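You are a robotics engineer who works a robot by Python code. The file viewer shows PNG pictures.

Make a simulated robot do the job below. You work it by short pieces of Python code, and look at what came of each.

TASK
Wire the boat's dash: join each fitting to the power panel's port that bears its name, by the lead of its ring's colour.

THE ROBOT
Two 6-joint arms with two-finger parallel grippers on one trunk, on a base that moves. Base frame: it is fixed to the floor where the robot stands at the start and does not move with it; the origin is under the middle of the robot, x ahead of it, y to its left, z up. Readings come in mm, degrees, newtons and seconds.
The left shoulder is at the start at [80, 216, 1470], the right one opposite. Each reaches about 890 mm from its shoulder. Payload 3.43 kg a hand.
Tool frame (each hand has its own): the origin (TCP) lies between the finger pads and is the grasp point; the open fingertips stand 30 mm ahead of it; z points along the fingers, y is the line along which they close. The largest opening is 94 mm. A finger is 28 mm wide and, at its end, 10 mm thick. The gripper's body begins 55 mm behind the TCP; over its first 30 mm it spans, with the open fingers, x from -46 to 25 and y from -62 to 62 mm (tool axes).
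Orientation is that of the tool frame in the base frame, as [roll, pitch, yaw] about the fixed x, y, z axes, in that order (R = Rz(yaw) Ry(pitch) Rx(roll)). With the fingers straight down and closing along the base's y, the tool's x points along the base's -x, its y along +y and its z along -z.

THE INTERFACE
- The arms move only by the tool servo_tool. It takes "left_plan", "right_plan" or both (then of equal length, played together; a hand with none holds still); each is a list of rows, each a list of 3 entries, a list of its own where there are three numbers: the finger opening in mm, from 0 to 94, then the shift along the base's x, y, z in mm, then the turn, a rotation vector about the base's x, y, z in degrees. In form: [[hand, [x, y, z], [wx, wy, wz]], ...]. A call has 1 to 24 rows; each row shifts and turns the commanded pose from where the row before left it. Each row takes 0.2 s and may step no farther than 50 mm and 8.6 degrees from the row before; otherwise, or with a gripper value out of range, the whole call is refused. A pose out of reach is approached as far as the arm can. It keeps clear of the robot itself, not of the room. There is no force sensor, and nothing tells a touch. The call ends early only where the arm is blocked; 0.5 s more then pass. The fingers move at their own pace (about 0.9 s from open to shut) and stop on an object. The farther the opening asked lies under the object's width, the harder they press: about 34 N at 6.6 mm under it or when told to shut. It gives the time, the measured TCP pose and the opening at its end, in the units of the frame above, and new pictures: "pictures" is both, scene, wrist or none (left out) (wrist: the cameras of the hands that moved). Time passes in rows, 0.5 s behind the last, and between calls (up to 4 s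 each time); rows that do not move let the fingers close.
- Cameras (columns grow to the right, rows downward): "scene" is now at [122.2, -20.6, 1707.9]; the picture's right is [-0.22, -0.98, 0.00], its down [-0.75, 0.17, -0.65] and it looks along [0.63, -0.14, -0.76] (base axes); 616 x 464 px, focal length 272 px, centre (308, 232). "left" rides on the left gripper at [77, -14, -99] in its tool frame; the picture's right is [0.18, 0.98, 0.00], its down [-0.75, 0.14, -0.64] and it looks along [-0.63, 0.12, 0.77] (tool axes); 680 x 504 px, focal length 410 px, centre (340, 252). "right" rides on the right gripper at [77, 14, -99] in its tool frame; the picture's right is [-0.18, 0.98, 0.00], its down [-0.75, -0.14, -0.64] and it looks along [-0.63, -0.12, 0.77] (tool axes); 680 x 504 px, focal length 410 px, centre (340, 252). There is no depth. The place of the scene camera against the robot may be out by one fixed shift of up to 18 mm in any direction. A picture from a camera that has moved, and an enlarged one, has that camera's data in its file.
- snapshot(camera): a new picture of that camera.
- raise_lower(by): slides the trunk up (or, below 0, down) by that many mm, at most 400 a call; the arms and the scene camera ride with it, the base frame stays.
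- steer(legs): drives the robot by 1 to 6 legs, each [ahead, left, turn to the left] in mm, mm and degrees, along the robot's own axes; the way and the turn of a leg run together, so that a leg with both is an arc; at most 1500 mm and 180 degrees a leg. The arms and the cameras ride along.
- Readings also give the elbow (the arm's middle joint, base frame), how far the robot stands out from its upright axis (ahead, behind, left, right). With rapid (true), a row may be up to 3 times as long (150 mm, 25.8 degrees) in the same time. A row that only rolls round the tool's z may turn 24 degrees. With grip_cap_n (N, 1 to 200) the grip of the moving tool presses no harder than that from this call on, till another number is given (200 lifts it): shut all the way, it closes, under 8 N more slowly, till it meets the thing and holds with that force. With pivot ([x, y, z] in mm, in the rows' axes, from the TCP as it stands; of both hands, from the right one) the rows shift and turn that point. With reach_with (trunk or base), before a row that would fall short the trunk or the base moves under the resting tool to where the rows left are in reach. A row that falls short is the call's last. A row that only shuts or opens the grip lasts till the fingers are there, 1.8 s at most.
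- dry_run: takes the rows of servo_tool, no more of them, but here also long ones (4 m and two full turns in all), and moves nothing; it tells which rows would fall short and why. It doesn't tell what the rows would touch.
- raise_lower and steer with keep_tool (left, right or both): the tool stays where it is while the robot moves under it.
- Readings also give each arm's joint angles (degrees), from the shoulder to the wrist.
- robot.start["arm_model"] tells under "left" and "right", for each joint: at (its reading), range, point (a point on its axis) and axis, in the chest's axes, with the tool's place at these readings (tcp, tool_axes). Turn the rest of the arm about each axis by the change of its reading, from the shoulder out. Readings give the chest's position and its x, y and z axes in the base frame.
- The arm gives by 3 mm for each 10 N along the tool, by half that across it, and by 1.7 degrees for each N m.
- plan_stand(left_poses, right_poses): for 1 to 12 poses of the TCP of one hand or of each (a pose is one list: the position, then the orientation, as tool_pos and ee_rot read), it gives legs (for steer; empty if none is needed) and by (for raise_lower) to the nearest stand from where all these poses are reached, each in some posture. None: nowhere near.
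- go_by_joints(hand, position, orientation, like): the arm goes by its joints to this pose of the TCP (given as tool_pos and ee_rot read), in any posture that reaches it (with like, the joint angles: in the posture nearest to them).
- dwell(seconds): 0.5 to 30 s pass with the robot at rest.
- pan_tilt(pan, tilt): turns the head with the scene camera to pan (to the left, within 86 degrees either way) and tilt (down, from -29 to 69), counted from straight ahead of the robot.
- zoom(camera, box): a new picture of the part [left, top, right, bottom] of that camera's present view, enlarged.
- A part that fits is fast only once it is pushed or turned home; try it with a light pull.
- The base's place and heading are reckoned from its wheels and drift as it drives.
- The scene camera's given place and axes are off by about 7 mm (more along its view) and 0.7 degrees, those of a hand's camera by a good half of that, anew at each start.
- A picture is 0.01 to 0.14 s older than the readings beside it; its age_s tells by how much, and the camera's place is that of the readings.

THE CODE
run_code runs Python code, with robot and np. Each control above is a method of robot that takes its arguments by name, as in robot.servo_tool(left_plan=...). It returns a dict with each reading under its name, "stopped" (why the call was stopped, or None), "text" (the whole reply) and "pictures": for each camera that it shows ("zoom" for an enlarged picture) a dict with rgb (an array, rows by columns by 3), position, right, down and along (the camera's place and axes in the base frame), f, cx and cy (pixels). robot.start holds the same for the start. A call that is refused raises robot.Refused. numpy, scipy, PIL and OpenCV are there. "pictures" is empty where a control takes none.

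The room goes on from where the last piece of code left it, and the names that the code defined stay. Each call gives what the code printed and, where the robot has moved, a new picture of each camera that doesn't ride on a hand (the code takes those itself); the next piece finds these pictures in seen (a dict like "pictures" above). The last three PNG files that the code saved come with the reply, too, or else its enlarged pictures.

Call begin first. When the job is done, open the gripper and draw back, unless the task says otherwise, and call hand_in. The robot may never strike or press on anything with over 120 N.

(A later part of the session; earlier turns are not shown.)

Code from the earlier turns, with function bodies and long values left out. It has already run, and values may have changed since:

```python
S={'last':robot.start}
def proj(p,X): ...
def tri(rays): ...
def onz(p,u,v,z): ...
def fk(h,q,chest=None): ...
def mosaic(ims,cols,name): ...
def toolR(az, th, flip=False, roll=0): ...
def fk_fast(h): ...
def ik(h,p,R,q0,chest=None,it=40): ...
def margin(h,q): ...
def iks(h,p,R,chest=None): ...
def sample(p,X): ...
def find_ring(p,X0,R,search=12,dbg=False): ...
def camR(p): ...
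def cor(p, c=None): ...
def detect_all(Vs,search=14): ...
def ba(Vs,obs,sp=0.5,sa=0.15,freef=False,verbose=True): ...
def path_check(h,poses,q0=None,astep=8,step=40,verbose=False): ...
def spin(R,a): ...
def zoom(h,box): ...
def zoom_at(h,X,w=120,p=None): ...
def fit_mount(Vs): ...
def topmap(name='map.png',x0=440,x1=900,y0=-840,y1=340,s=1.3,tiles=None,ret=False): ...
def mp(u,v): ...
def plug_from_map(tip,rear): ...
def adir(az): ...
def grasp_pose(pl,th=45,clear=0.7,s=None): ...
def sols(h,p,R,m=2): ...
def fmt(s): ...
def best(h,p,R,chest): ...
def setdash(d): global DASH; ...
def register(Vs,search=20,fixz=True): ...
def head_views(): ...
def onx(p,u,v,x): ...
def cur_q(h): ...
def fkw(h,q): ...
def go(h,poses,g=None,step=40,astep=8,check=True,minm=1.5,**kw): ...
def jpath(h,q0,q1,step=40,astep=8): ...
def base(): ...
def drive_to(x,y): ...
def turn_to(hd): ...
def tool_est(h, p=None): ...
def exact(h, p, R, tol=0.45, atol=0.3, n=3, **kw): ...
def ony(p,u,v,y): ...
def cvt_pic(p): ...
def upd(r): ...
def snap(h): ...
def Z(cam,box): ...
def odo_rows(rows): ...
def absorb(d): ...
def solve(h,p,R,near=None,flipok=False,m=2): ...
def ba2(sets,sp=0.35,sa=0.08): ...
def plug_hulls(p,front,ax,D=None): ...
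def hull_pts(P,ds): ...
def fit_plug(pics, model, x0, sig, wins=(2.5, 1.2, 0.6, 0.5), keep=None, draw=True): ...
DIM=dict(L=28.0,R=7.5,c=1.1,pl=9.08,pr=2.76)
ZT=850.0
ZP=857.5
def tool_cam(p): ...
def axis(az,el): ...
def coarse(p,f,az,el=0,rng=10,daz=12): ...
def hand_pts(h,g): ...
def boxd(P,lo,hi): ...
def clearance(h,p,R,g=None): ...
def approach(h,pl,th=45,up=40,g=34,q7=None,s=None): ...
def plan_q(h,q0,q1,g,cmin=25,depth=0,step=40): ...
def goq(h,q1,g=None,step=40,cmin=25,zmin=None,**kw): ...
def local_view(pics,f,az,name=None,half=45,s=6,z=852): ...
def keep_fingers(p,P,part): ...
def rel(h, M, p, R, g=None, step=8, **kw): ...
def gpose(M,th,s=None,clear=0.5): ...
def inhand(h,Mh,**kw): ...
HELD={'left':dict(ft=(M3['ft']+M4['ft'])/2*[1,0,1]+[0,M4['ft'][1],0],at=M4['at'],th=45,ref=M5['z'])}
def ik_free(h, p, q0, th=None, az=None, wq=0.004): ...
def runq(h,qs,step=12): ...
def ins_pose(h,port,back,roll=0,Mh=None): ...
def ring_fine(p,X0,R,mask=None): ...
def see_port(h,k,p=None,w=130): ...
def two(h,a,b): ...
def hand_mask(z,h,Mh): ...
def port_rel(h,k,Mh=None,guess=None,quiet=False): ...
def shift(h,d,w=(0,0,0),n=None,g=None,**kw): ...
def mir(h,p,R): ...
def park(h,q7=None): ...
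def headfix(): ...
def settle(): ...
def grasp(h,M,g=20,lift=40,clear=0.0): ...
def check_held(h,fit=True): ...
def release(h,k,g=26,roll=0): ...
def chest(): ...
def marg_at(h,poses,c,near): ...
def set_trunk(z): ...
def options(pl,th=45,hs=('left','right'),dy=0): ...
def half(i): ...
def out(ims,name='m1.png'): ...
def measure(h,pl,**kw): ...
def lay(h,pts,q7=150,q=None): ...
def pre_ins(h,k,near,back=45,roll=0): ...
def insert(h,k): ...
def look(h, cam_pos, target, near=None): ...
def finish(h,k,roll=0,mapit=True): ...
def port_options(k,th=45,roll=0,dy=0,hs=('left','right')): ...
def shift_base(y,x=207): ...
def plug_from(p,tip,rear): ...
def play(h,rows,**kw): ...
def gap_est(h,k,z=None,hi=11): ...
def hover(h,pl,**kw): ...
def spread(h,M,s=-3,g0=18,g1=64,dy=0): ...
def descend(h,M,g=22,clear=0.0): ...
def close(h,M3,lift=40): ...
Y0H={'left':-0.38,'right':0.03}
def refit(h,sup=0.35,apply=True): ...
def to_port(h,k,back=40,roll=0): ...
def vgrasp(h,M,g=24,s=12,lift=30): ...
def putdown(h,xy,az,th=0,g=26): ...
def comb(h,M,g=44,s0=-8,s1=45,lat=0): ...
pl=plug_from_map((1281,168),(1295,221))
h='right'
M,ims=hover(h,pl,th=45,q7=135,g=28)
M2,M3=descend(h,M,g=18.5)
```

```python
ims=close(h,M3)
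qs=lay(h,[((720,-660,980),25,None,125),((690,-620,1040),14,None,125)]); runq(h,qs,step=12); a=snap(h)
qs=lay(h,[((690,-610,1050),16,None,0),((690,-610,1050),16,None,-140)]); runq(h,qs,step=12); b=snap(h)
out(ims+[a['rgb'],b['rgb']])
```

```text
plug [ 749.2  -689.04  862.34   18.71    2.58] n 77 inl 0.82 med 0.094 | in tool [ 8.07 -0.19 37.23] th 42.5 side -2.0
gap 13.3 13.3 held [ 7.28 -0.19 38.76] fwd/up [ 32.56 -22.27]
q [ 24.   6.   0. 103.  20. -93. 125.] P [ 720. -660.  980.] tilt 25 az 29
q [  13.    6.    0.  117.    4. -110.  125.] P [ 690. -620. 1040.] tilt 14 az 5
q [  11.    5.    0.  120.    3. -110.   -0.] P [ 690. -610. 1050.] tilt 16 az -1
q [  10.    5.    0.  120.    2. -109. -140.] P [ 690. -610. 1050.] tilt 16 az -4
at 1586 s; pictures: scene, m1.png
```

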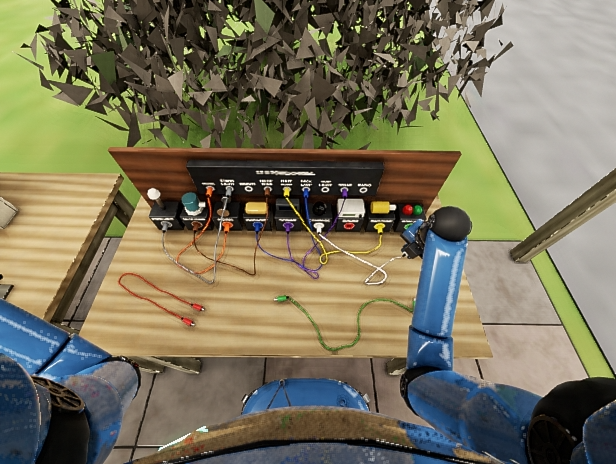

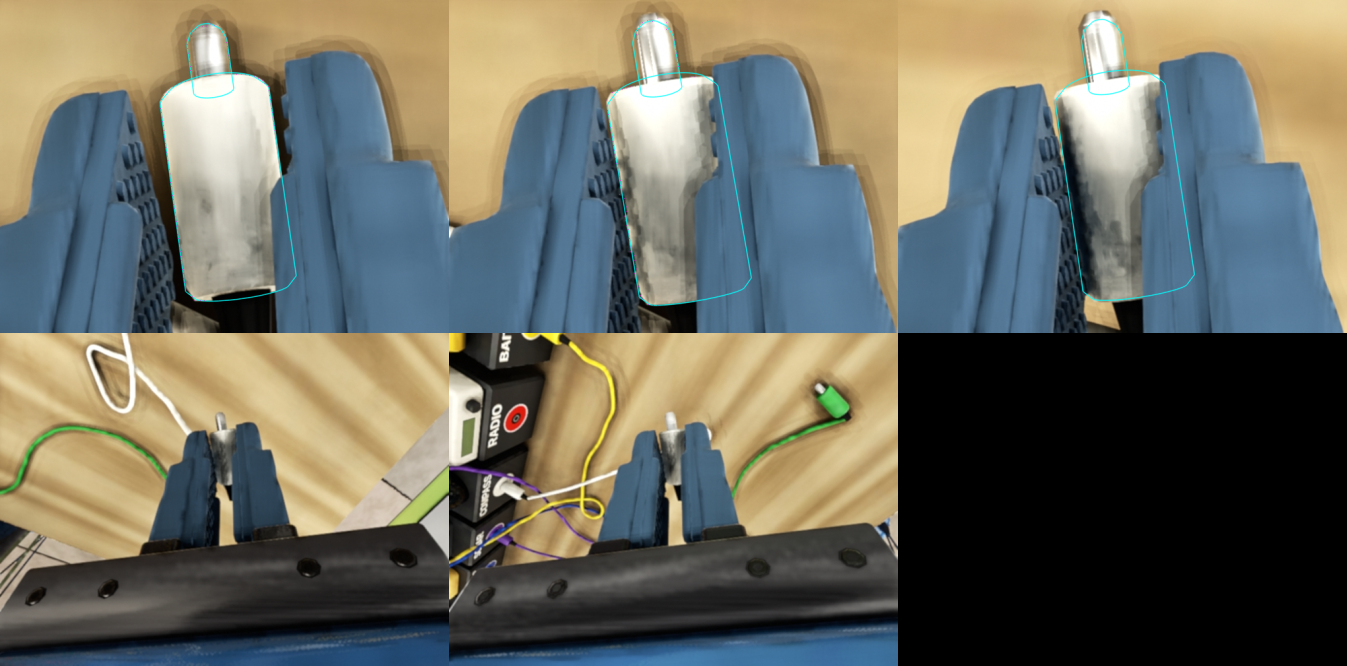

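```python
qs=lay(h,[((660,-480,1120),35,None,-145),((670,-340,1120),40,10,-145)]); runq(h,qs,step=12)
q=solve(h,np.array([720,-230,1060.]),toolR(0,45,True),cur_q(h)); print(q); runq(h,[q],step=12)
def refit2(h,els=(0,5,10,15,20)):
    Mh=HELD[h]; th=Mh['th']; R0=toolR(0,th,True); p=cor(snap(h)); tp,tR=tool_cam(p); z=zoom_at(h,tp+tR@(Mh['ft']-Mh['at']*11),170,p); z['gap']=S['last'][h+'_finger_gap']; tp,tR=tool_cam(z)
    f0=R0@Mh['ft']; res=[]
    def model(x): return tp+tR@(R0.T@x[:3]),tR@(R0.T@axis(x[3],x[4])),DIM
    for el in els:
        x,o=fit_plug([z],model,[f0[0],-Y0H[h],-24.3+22*np.sin(np.radians(el)),0,el],[2.5,0.15,2,0.5,4],wins=(1.5,1.0,0.6,0.4),keep=keep_fingers)
        print(el,x,'inl',round(o['inl'],2),o['n']); res.append((x,o))
    return res
res=refit2(h); z=zoom_at('scene',np.array([700,-380,900.]),220); out([o['ims'][0] for x,o in res]+[z['rgb']])
```

```text
q [  -9.   -4.    0.  140.    1. -101. -145.] P [ 660. -480. 1120.] tilt 35 az 12
q [ -36.    2.    0.  130.  -16.  -95. -145.] P [ 670. -340. 1120.] tilt 40 az 10
[ -47.33   13.69    0.    100.71  -31.89  -81.88 -137.08]
0 [ 32.1   -0.   -20.13  -1.42  17.79] inl 0.87 93
5 [ 31.79  -0.09 -19.36  -1.23  17.52] inl 0.87 91
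10 [ 31.87  -0.07 -19.5   -1.29  18.03] inl 0.89 91
15 [ 31.84  -0.09 -19.37  -1.32  18.27] inl 0.89 91
20 [ 31.79  -0.1  -19.24  -1.31  18.44] inl 0.88 91
at 1595 s; pictures: scene, m1.png
```

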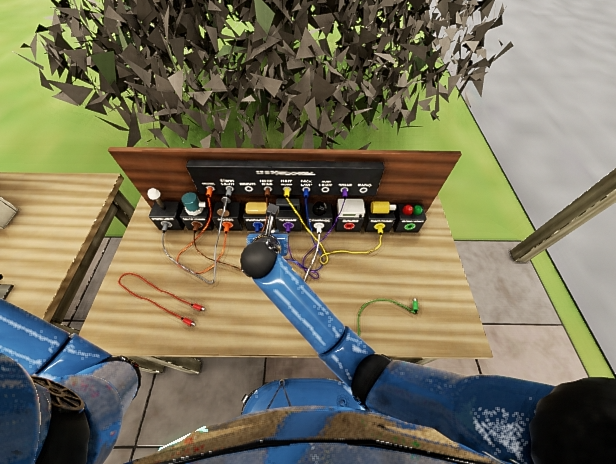

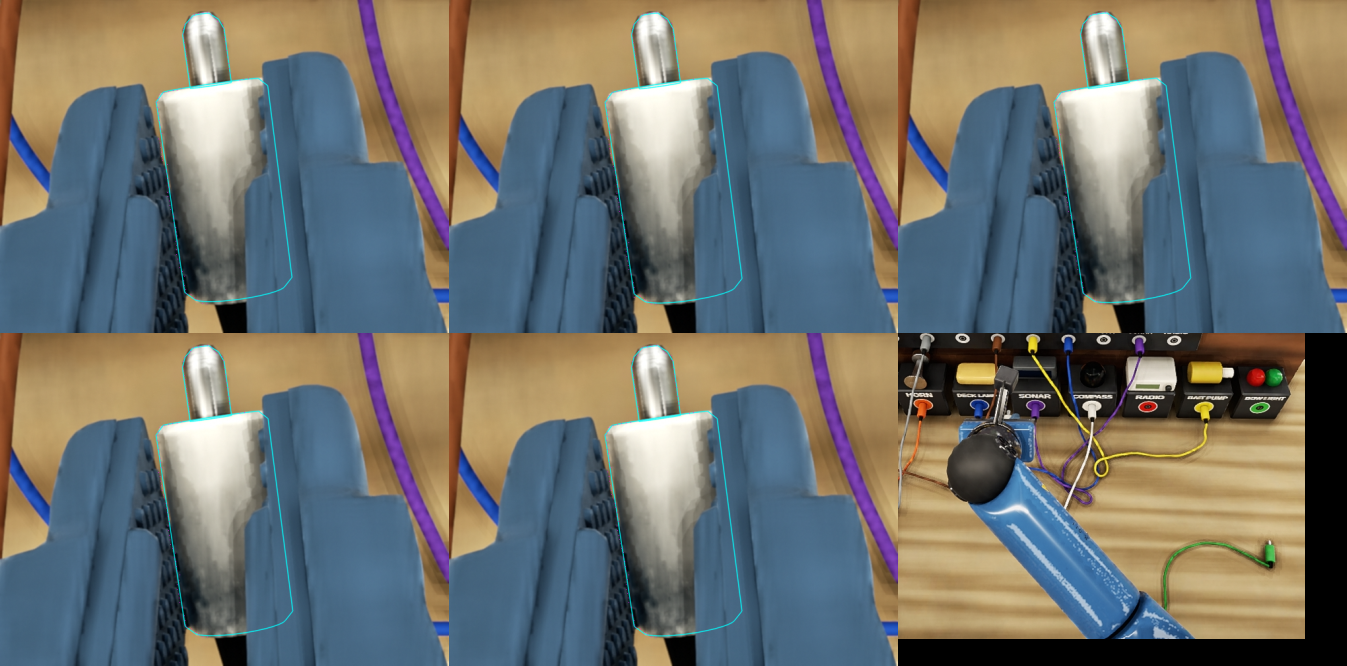

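```python
R=toolR(0,45,True)
go(h,[([680,-255,980],R),([680,-245,925],R),([700,-215,905],R)],step=10)
s=snap(h); P,_=tool_est(h,s); shift(h,[0,0,ZT+36.5-P[2]],n=4); a=snap(h)
shift(h,[0,0,0],g=20); b=snap(h)
P,_=tool_est(h,b); M=measure(h,dict(front=np.array([P[0]+32,P[1],ZP]),az=0),rng=5); M.update(th=45,s=22.3); out([a['rgb'],b['rgb'],M['im']])
```

```text
plug [ 721.99 -215.19  865.74   -4.68   -0.25] n 93 inl 0.8 med 0.075 | in tool [ 0.64 -0.91 30.1 ] th 45.4 side 4.5
at 1602 s; pictures: scene, m1.png
```

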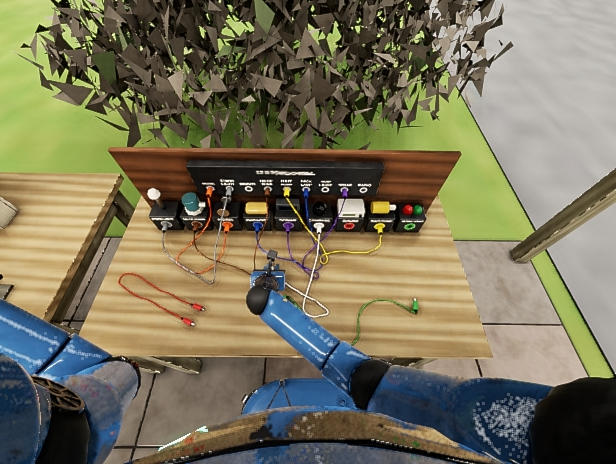

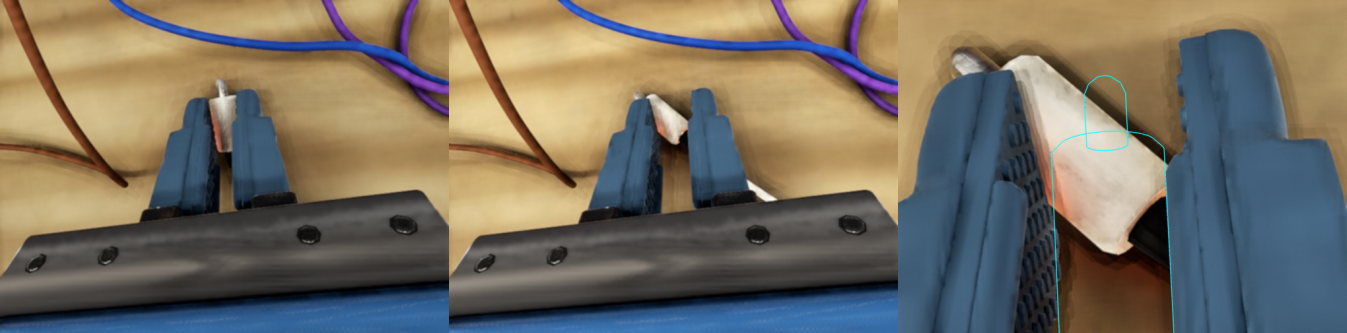

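```python
shift(h,[0,0,70],n=5); park(h); headfix(); topmap(y1=380,y0=-880,s=1.2)
```

```text
at 1610 s; pictures: scene, map.png
```

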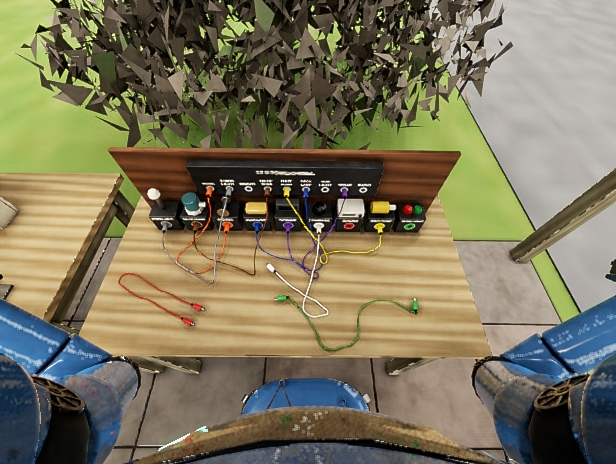

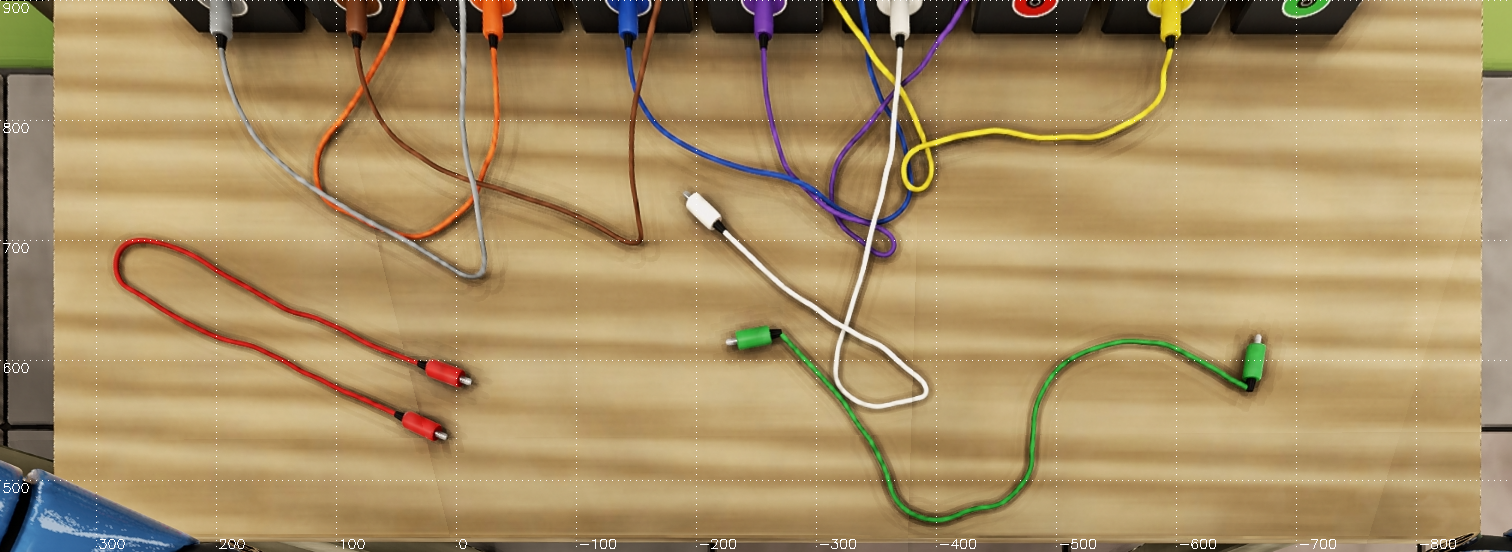

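```python
pl=plug_from_map((685,193),(723,230)); print(pl)
for dy in (100,140,180,220):
    print(dy,options(pl,dy=dy,hs=('left',))); print('  P2',port_options('P2',dy=dy,hs=('left',)))
    p,R=grasp_pose(pl,45); print('  ',marg_at('left',[(p,R)],[chest()[0],chest()[1]+dy,1420],-100))
```

```text
{'front': array([ 733.69, -196.46,  857.5 ]), 'az': np.float64(45.76389846092992)}
100 {('left', 1330): (10, -99), ('left', 1360): (14, -96), ('left', 1390): (17, -92), ('left', 1420): (21, -88), ('left', 1450): (25, -83), ('left', 1480): (28, -79)}
  P2 {('left', 1330): (3, -168), ('left', 1360): (4, -167), ('left', 1390): (5, -166), ('left', 1420): (6, -165), ('left', 1450): (7, -163), ('left', 1480): (8, -162)}
   (np.float64(27.476354017879444), array([-43.78,  15.34,   0.  ,  71.62, -45.04, -87.52, -88.17]))
140 {('left', 1330): (9, -95), ('left', 1360): (13, -92), ('left', 1390): (16, -88), ('left', 1420): (20, -83), ('left', 1450): (24, -79), ('left', 1480): (21, -73)}
  P2 {('left', 1330): (7, -164), ('left', 1360): (8, -162), ('left', 1390): (9, -161), ('left', 1420): (11, -160), ('left', 1450): (12, -158), ('left', 1480): (13, -157)}
   (np.float64(26.802136473913578), array([-47.26,  20.71,   0.  ,  63.73, -44.94, -88.2 , -83.93]))
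180 {('left', 1330): (9, -91), ('left', 1360): (12, -87), ('left', 1390): (16, -83), ('left', 1420): (20, -79), ('left', 1450): (20, -73), ('left', 1480): (8, -65)}
  P2 {('left', 1330): (11, -160), ('left', 1360): (12, -158), ('left', 1390): (14, -157), ('left', 1420): (15, -155), ('left', 1450): (17, -154), ('left', 1480): (18, -152)}
   (np.float64(27.05730098182), array([-50.34,  27.07,   0.  ,  53.65, -44.71, -87.72, -79.15]))
220 {('left', 1330): (9, -87), ('left', 1360): (13, -82), ('left', 1390): (17, -78), ('left', 1420): (17, -72), ('left', 1450): (1, -62)}
  P2 {('left', 1330): (15, -156), ('left', 1360): (16, -154), ('left', 1390): (18, -153), ('left', 1420): (20, -151), ('left', 1450): (21, -149), ('left', 1480): (24, -147)}
   (np.float64(16.933971589074375), array([-53.07,  35.45,   0.  ,  39.19, -44.51, -85.26, -72.97]))
at 1610 s; pictures: none, as the robot has not moved
```

```python
shift_base(-180); h='left'
M,ims=hover(h,pl,th=45,q7=-78,g=28)
```

```text
base [ 206.21 -184.46    0.41] None
register 8 [-0.46  1.29 -0.01 -0.04] rms 0.10586610870155456
base [ 207.3  -181.82    0.46]
q [-48.  24.   0.  53. -45. -83. -78.] m 32 dash clearance 123
plug [ 734.73 -196.57  858.15   45.98   -0.39] n 143 inl 0.96 med 0.031 | in tool [-22.69  -0.7   68.02] th 45.4 side -0.1
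at 1618 s; pictures: scene, m1.png
```

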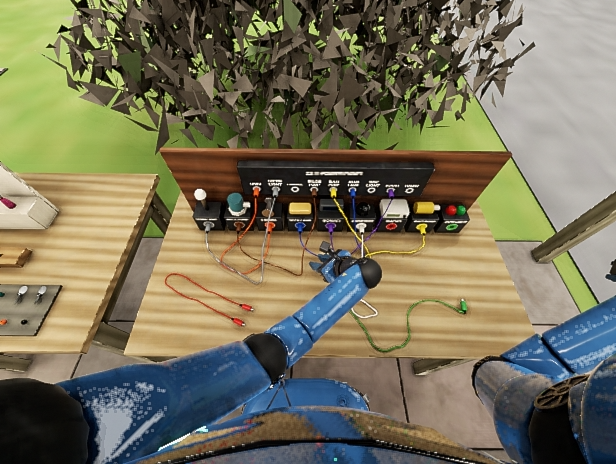

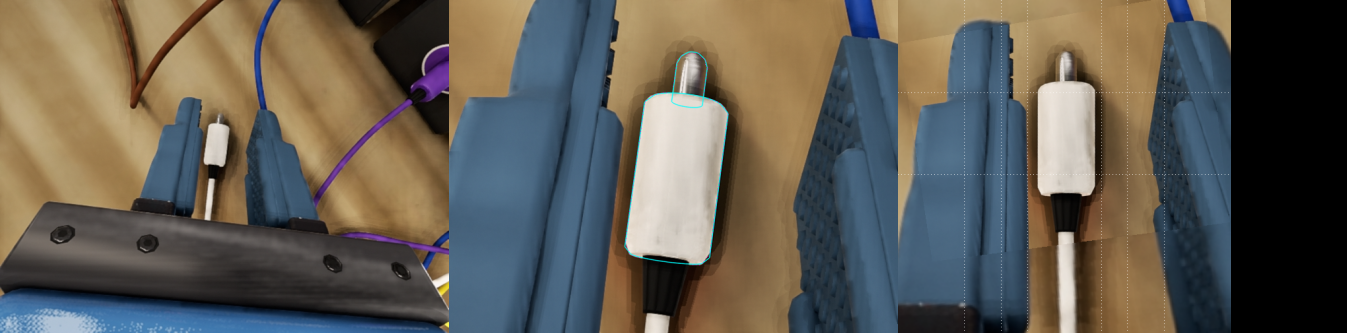

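```python
ims=grasp(h,M,g=22)
p,R=ins_pose(h,'P2',150); print(p)
go(h,[([700,-205,1010],toolR(35,45,True))],step=14)
q=solve(h,p+[0,0,20],R,cur_q(h)); print(q); runq(h,[q],step=12)
ims2=to_port(h,'P2'); z=zoom_at('scene',np.array([740,-280,900.]),220); out(ims[1:]+ims2+[z['rgb']])
```

```text
plug [ 735.02 -198.95  857.39   46.1    -0.03] n 136 inl 0.86 med 0.031 | in tool [-3.31 -0.08 50.5 ] th 45.4 side -0.3
plug [ 732.32 -197.18  858.51   46.31   -0.29] n 143 inl 0.97 med 0.012 | in tool [ 6.89  0.63 40.38] th 45.0 side -0.2
plug [ 732.76 -196.45  858.52   46.44   -0.68] n 87 inl 0.95 med 0.045 | in tool [ 6.8  -0.64 40.09] th 45.3 side -0.1
gap 13.6 13.6 held [ 6.84 -0.64 40.23] fwd/up [ 33.29 -23.61]
[ 739.29 -135.7  1049.01]
[ -29.44    3.25    0.    115.91  -20.41  -78.52 -154.56]
refit [ 33.26   0.6  -24.     0.76  -0.44] was [ 33.29   0.64 -23.61] inl 0.79 86
pre [ -22.   17.    0.   94.  -16.  -68. -159.] 13 end [ -20.   24.    0.   83.  -15.  -64. -160.] 12
at 1630 s; pictures: scene, m1.png
```

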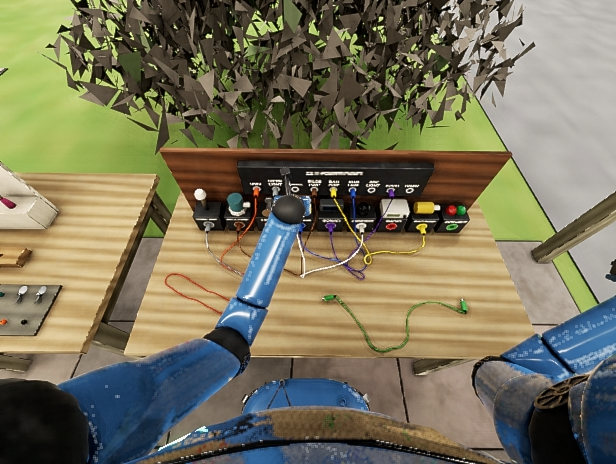

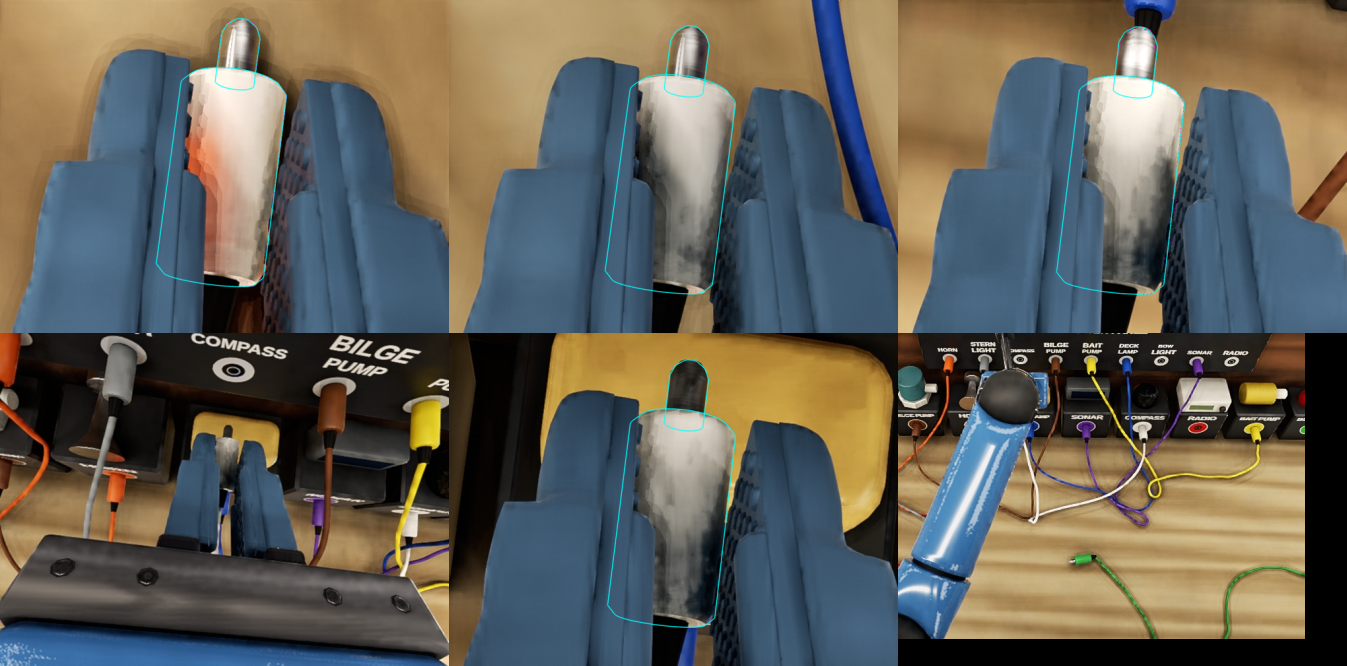

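```python
finish(h,'P2')
```

```text
P2 port-plug [42.3   0.41 -0.62] port dev [ 3.62 -0.57 -0.45] n 119 rms 0.036 Rz/Ry 1.008 axis az/el -0.2 -0.3
P2 port-plug [19.7  -0.42 -0.33] port dev [ 2.37 -1.75 -0.48] n 117 rms 0.034 Rz/Ry 1.007 axis az/el -0.2 -0.2
P2 port-plug [12.78 -0.3   0.4 ] port dev [ 4.81 -1.34  0.04] n 105 rms 0.031 Rz/Ry 1.005 axis az/el -0.1 -0.1
P2 port-plug [12.52 -0.18 -0.5 ] port dev [ 2.48 -1.25 -0.65] n 105 rms 0.032 Rz/Ry 1.009 axis az/el -0.2 -0.2
gaps: entering 5.9 pushed 0.7 pulled 0.1
seated True
at 1646 s; pictures: scene, m1.png, map.png
```

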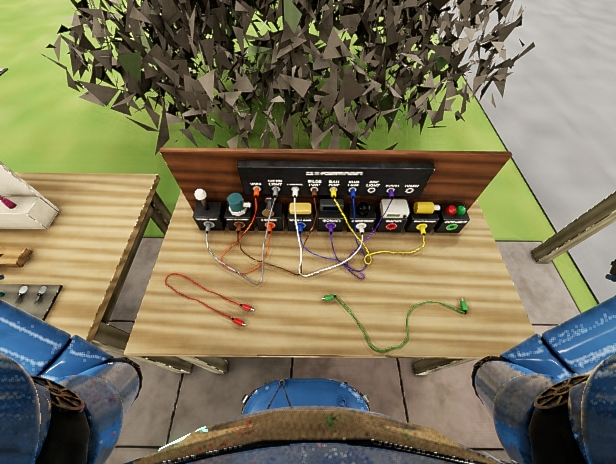

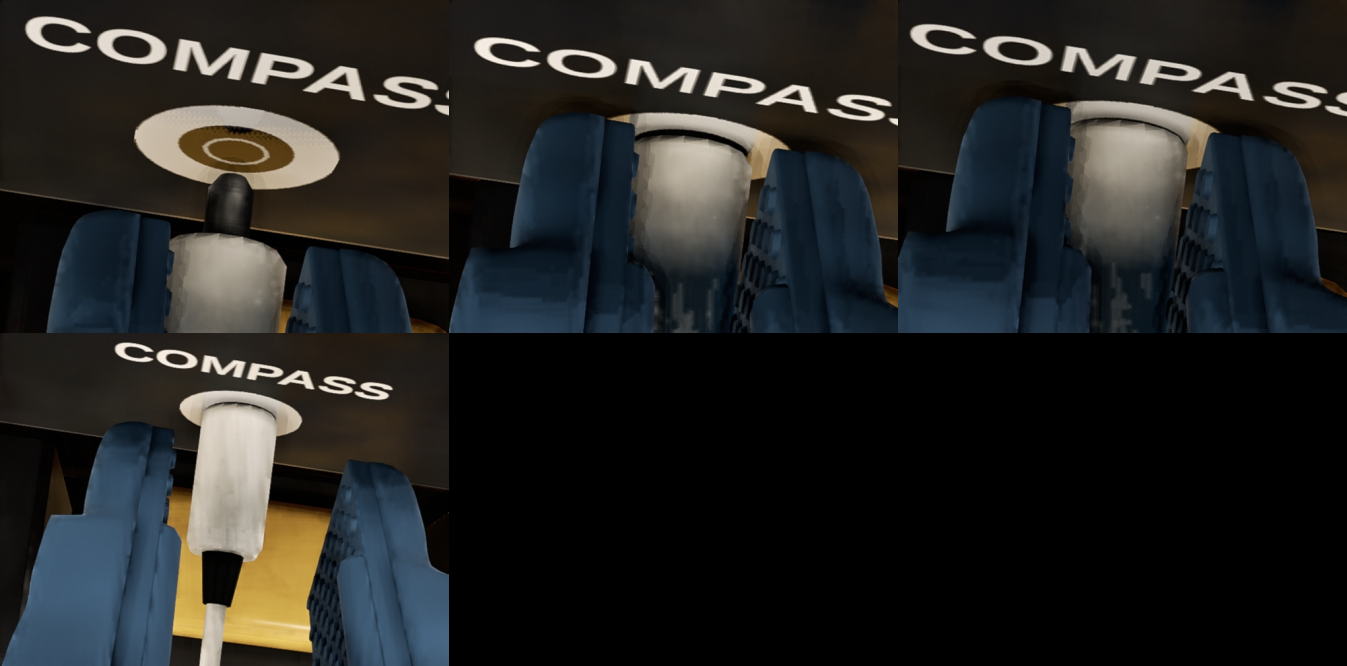

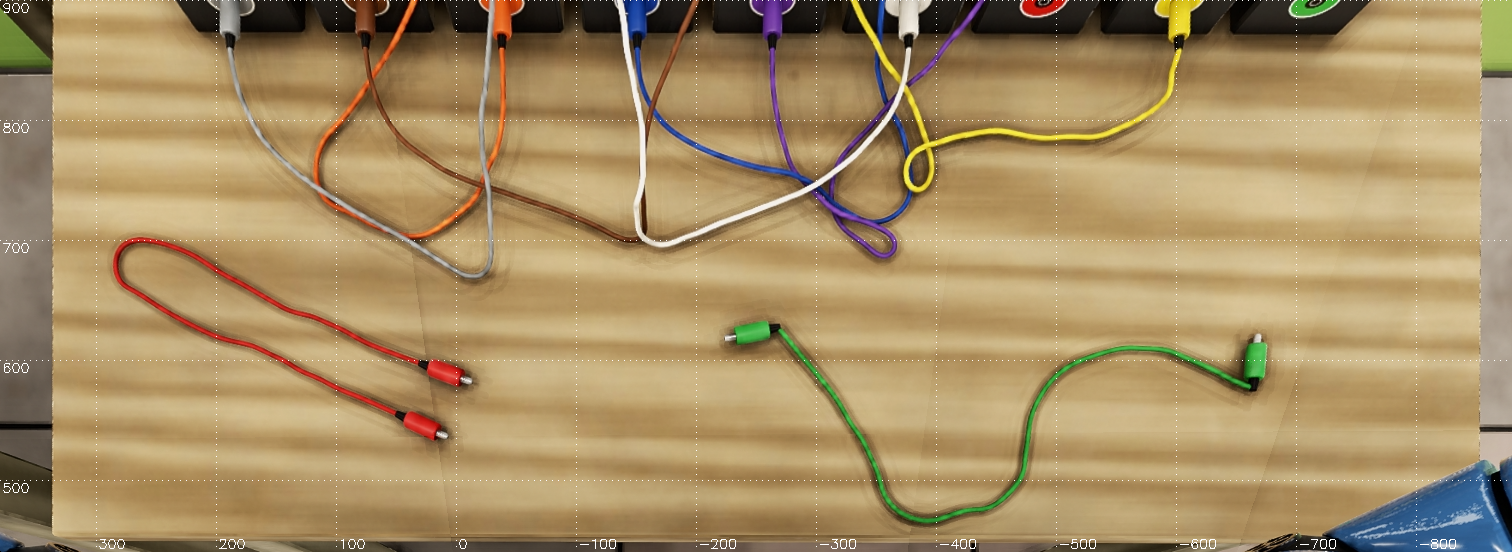

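```python
r1=plug_from_map((473,381),(418,364)); r2=plug_from_map((448,436),(395,414)); print(r1,r2)
for dy in (-200,-100,0,100):
    print(dy,'r1',options(r1,dy=dy)); print('   F6',port_options('F6',dy=dy))
for hh in ('left','right'):
    for dy in (-200,-100,0,100):
        p,R=grasp_pose(r1,45); print(hh,dy,marg_at(hh,[(p,R)],[chest()[0],chest()[1]+dy,1450],0))
```

```text
{'front': array([585.38,  -4.86, 857.5 ]), 'az': np.float64(-107.17590361574672)} {'front': array([540.37,  15.59, 857.5 ]), 'az': np.float64(-112.54306100005793)}
-200 r1 {}
   F6 {('left', 1330): (31, -139), ('left', 1360): (34, -136), ('left', 1390): (35, -133), ('left', 1420): (30, -130), ('left', 1450): (25, -126), ('left', 1480): (17, -121), ('right', 1330): (9, -161), ('right', 1360): (10, -160), ('right', 1390): (11, -158), ('right', 1420): (13, -157), ('right', 1450): (15, -155), ('right', 1480): (17, -152)}
-100 r1 {}
   F6 {('left', 1330): (26, -128), ('left', 1360): (21, -124), ('left', 1390): (15, -120)}
0 r1 {('left', 1450): (-4, 58), ('left', 1480): (0, 54)}
   F6 {('right', 1330): (3, 167), ('right', 1360): (4, 166), ('right', 1390): (5, 165), ('right', 1420): (6, 164), ('right', 1450): (7, 163), ('right', 1480): (9, 161)}
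100 r1 {('left', 1390): (-1, 78), ('left', 1420): (2, 74), ('left', 1450): (6, 70), ('left', 1480): (10, 66)}
   F6 {('right', 1330): (16, 154), ('right', 1360): (18, 152), ('right', 1390): (20, 150), ('right', 1420): (22, 147), ('right', 1450): (25, 145), ('right', 1480): (28, 142)}
left -200 (np.float64(-1.0648807995689538), array([  43.26,   24.11,    0.  ,   52.84,   22.85, -116.06,   32.36]))
left -100 (np.float64(-1.9505725845492918), array([  33.29,   11.77,    0.  ,   71.1 ,   30.33, -116.95,   45.13]))
left 0 (np.float64(3.3916344850797344), array([  20.42,    3.98,    0.  ,   81.04,   37.06, -111.61,   58.12]))
left 100 (np.float64(12.7546572002), array([   5.02,    0.35,    0.  ,   85.26,   42.06, -102.25,   70.86]))
right -200 (-99, None)
right -100 (-99, None)
right 0 (-99, None)
right 100 (-99, None)
at 1646 s; pictures: none, as the robot has not moved
```

```python
gb=plug_from_map((724,339),(781,328)); ga=plug_from_map((1258,333),(1253,392)); print(gb,ga)
for dy in (-100,-50,0):
    print(dy,'gb',options(gb,dy=dy)); print('   F8',port_options('F8',dy=dy)); print('   P6',port_options('P6',dy=dy))
```

```text
{'front': array([ 619.38, -233.09,  857.5 ]), 'az': np.float64(100.92280471986922)} {'front': array([ 612.12, -667.45,  857.5 ]), 'az': np.float64(-4.844000375080759)}
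-100 gb {('left', 1480): (0, -32), ('right', 1330): (9, 103), ('right', 1360): (13, 99), ('right', 1390): (16, 96), ('right', 1420): (20, 92), ('right', 1450): (24, 88), ('right', 1480): (28, 84)}
   F8 {('right', 1330): (18, 152), ('right', 1360): (20, 150), ('right', 1390): (22, 148), ('right', 1420): (24, 145), ('right', 1450): (27, 142), ('right', 1480): (31, 139)}
   P6 {('left', 1330): (23, -149), ('left', 1360): (24, -147), ('left', 1390): (26, -145), ('left', 1420): (28, -143), ('left', 1450): (31, -140), ('left', 1480): (30, -138), ('right', 1330): (3, -168), ('right', 1360): (4, -167), ('right', 1390): (4, -166), ('right', 1420): (5, -165), ('right', 1450): (6, -164), ('right', 1480): (7, -163)}
-50 gb {('right', 1330): (4, 98), ('right', 1360): (7, 94), ('right', 1390): (11, 90), ('right', 1420): (15, 87), ('right', 1450): (18, 83), ('right', 1480): (22, 78)}
   F8 {('right', 1330): (24, 146), ('right', 1360): (26, 144), ('right', 1390): (28, 141), ('right', 1420): (31, 138), ('right', 1450): (34, 135), ('right', 1480): (28, 131)}
   P6 {('left', 1330): (28, -144), ('left', 1360): (30, -142), ('left', 1390): (32, -139), ('left', 1420): (29, -137), ('left', 1450): (25, -134), ('left', 1480): (20, -131), ('right', 1450): (0, -171), ('right', 1480): (1, -170)}
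0 gb {('right', 1330): (-2, 93), ('right', 1360): (2, 89), ('right', 1390): (5, 85), ('right', 1420): (9, 81), ('right', 1450): (13, 77), ('right', 1480): (17, 73)}
   F8 {('right', 1330): (30, 140), ('right', 1360): (32, 138), ('right', 1390): (35, 135), ('right', 1420): (33, 132), ('right', 1450): (27, 128), ('right', 1480): (20, 123)}
   P6 {('left', 1330): (27, -138), ('left', 1360): (25, -136), ('left', 1390): (22, -134), ('left', 1420): (17, -131), ('left', 1450): (11, -128)}
at 1646 s; pictures: none, as the robot has not moved
```

```python
h='right'; M,ims=hover(h,gb,th=45,q7=77,g=28)
```

```text
q [  2.   2.   0.  83.  44. -96.  78.] m 19 dash clearance 163
plug [ 619.11 -233.42  859.97  101.88   -0.48] n 141 inl 0.88 med 0.017 | in tool [-22.48  -1.87  69.07] th 45.3 side -0.8
at 1654 s; pictures: scene, m1.png
```

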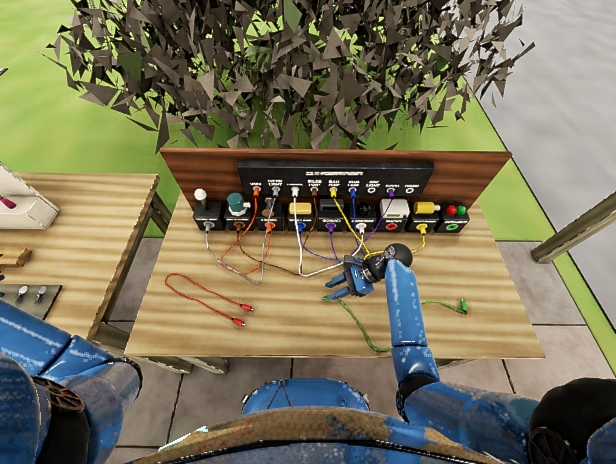

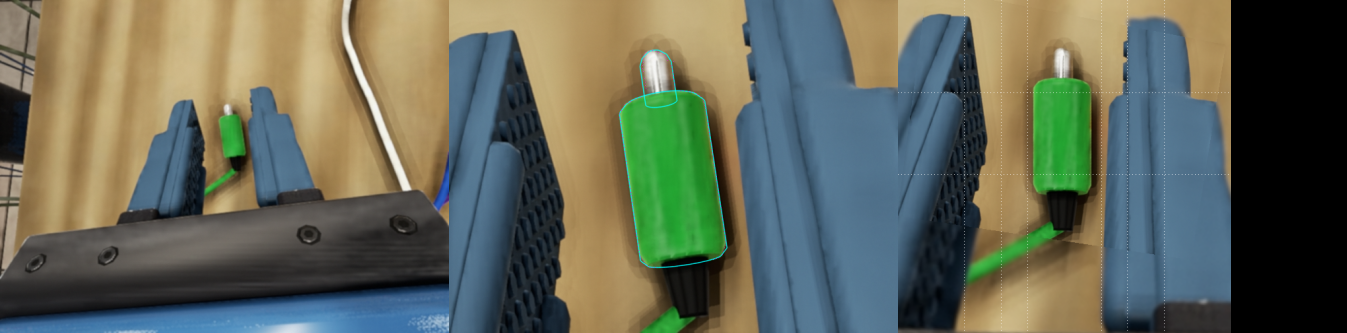

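```python
ims=grasp(h,M,g=22)
qs=lay(h,[((620,-330,1000),35,None,100),((640,-450,1150),42,None,140),((680,-520,1330),68,None,155),((700,-520,1440),85,None,155),((720,-500,1520),92,None,155)]); runq(h,qs,step=14)
upd(robot.dwell(seconds=2)); z=zoom_at('scene',np.array([700,-500,900.]),220); out(ims+[z['rgb']])
```

```text
plug [ 619.58 -233.56  856.81  101.8    -0.83] n 103 inl 0.93 med 0.029 | in tool [-5.1   0.47 52.31] th 45.9 side 0.2
plug [ 619.91 -233.2   859.04  101.74   -0.59] n 139 inl 0.96 med 0.02 | in tool [ 7.94 -0.43 40.56] th 45.7 side 0.3
plug [ 620.48 -232.88  859.13  101.05   -0.46] n 83 inl 0.88 med 0.03 | in tool [ 8.02  0.42 40.48] th 45.5 side 1.0
gap 13.8 13.8 held [ 7.98  0.42 40.52] fwd/up [ 34.29 -23.01]
q [  6. -14.   0. 125.  28. -90. 100.] P [ 620. -330. 1000.] tilt 35 az 50
q [  27.   -3.    0.  142.   33. -107.  140.] P [ 640. -450. 1150.] tilt 42 az 25
q [  43.   19.    0.  142.   59. -103.  155.] P [ 680. -520. 1330.] tilt 68 az 22
q [ 42.  29.   0. 142.  61. -91. 155.] P [ 700. -520. 1440.] tilt 85 az 20
q [ 35.  40.   0. 142.  52. -89. 155.] P [ 720. -500. 1520.] tilt 92 az 17
at 1674 s; pictures: scene, m1.png
```

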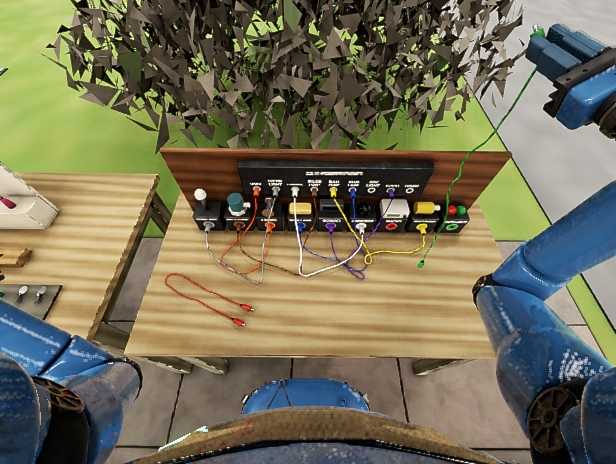

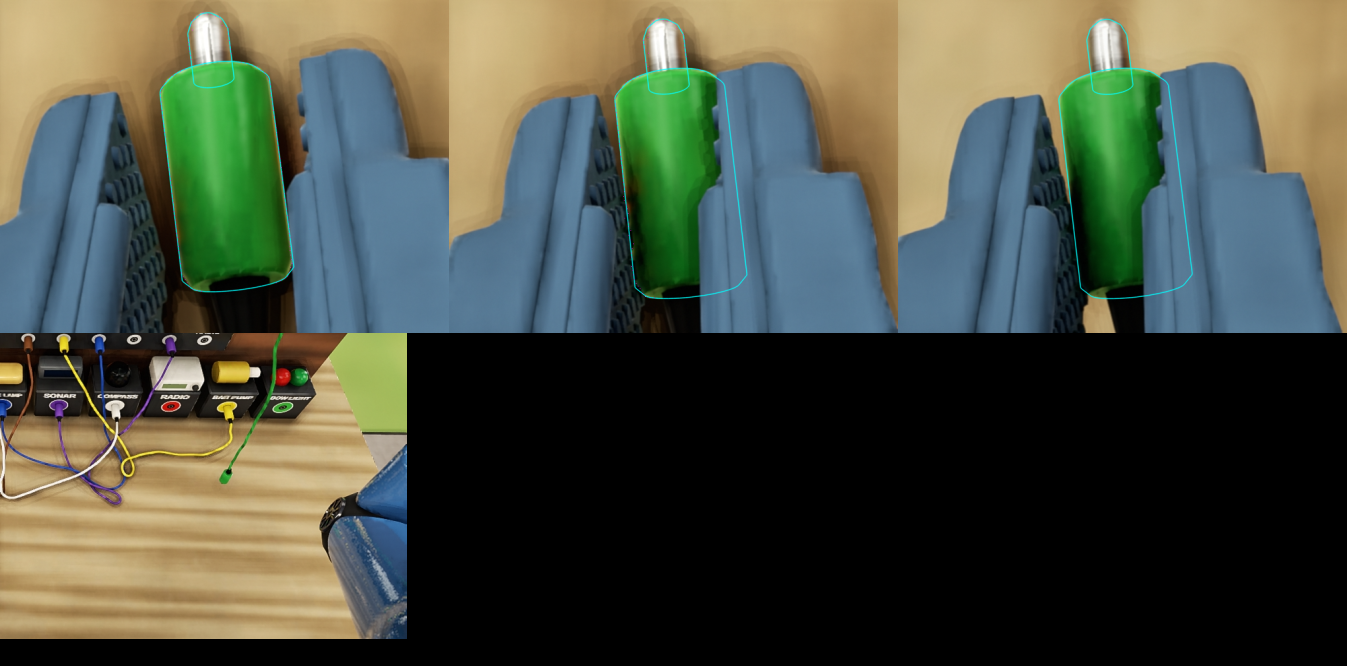

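```python
qs=lay(h,[((735,-440,1520),92,None,160),((730,-445,1480),90,None,160),((690,-475,1430),84,None,155),((640,-515,1360),74,None,150),((590,-570,1270),60,None,150),((575,-620,1160),45,None,145),((590,-660,1060),40,None,140)])
```

```text
q [ 26.  40.   0. 142.  49. -89. 160.] P [ 735. -440. 1520.] tilt 92 az 23
q [ 29.  33.   0. 142.  54. -87. 160.] P [ 730. -445. 1480.] tilt 90 az 26
q [ 40.  28.   0. 142.  70. -92. 155.] P [ 690. -475. 1430.] tilt 84 az 32
q [  51.   21.    0.  142.   79. -103.  150.] P [ 640. -515. 1360.] tilt 74 az 33
q [  62.    9.    0.  142.   72. -110.  150.] P [ 591. -570. 1270.] tilt 64 az 23
q [  60.    1.    0.  138.   43. -110.  145.] P [ 575. -620. 1160.] tilt 45 az 6
q [ 55.  -5.   0. 126.  27. -90. 140.] P [ 590. -660. 1060.] tilt 40 az -9
at 1674 s; pictures: none, as the robot has not moved
```

```python
runq(h,qs[:1],step=8); upd(robot.dwell(seconds=2)); runq(h,qs[1:],step=12)
z=zoom_at('scene',np.array([680,-540,880.]),220); im=check_held(h); out([z['rgb'],im,snap(h)['rgb']])
```

```text
at 1693 s; pictures: scene, m1.png
```

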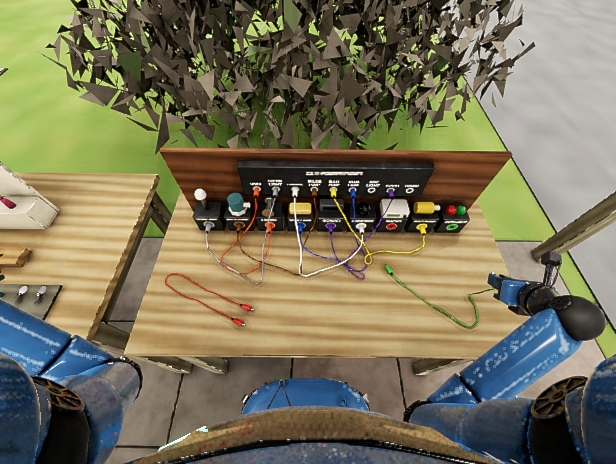

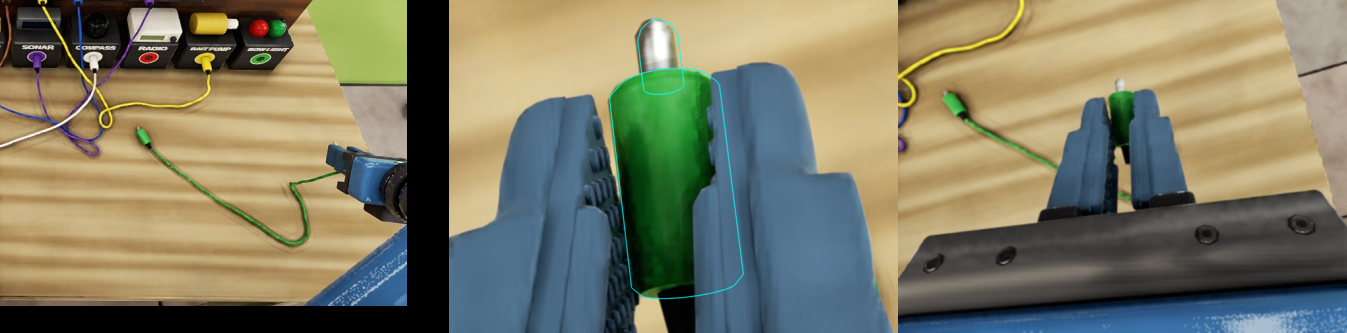

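```python
p,R=ins_pose(h,'F8',120); q=solve(h,p+[0,0,50],R,cur_q(h)); print(p,q); runq(h,[q],step=12)
ims=to_port(h,'F8'); out(ims)
```

```text
[ 717.49 -690.69  915.13] [ 46.72   8.52   0.    90.16  34.16 -67.71 129.02]
refit [ 34.35  -0.07 -23.12  -0.48  -0.01] was [ 34.29  -0.42 -23.01] inl 0.86 85
pre [ 40.  20.   0.  66.  34. -53. 128.] 44 end [ 36.  27.   0.  54.  34. -48. 128.] 44
at 1700 s; pictures: scene, m1.png
```

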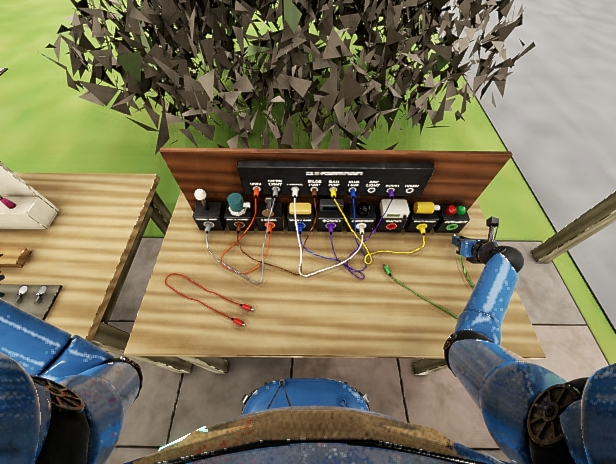

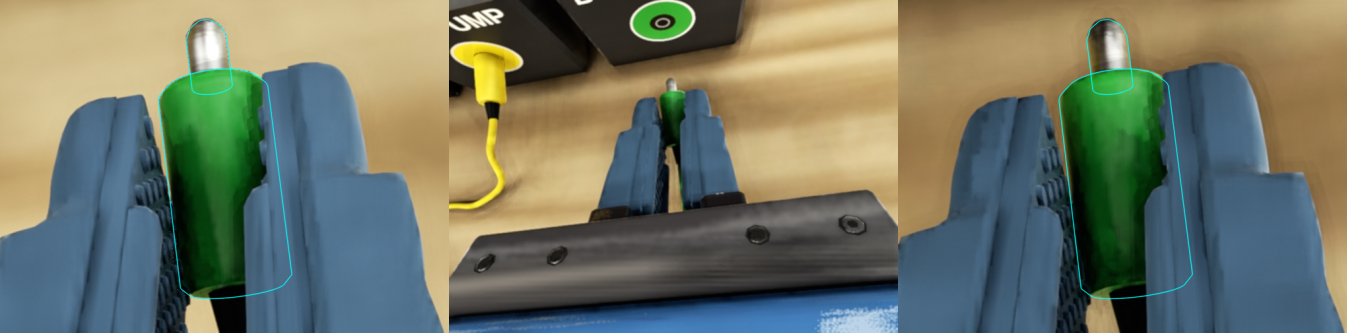

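```python
finish(h,'F8')
```

```text
F8 port-plug [42.12 -0.25  0.23] port dev [ 3.16 -1.18 -0.34] n 101 rms 0.035 Rz/Ry 1.002 axis az/el -0.2 -0.2
F8 port-plug [19.36  0.49 -0.67] port dev [ 2.19 -1.7  -0.31] n 118 rms 0.034 Rz/Ry 1.004 axis az/el -0.2 -0.1
F8 port-plug [12.57 -0.68 -0.89] port dev [ 1.51 -2.4  -1.2 ] n 106 rms 0.03 Rz/Ry 1.007 axis az/el -0.1 -0.2
F8 port-plug [12.32  0.79 -0.3 ] port dev [ 2.74 -1.42 -1.14] n 106 rms 0.028 Rz/Ry 1.008 axis az/el -0.2 -0.2
F8 port-plug [12.36  0.76 -0.22] port dev [ 2.77 -1.34 -1.16] n 107 rms 0.03 Rz/Ry 1.008 axis az/el -0.2 -0.2
F8 port-plug [13.04 -0.72 -0.23] port dev [ 0.91 -2.1  -1.35] n 107 rms 0.031 Rz/Ry 1.007 axis az/el -0.1 -0.2
gaps: entering 5.6 pushed 0.0 pulled 0.0
seated True
at 1717 s; pictures: scene, m1.png, map.png
```

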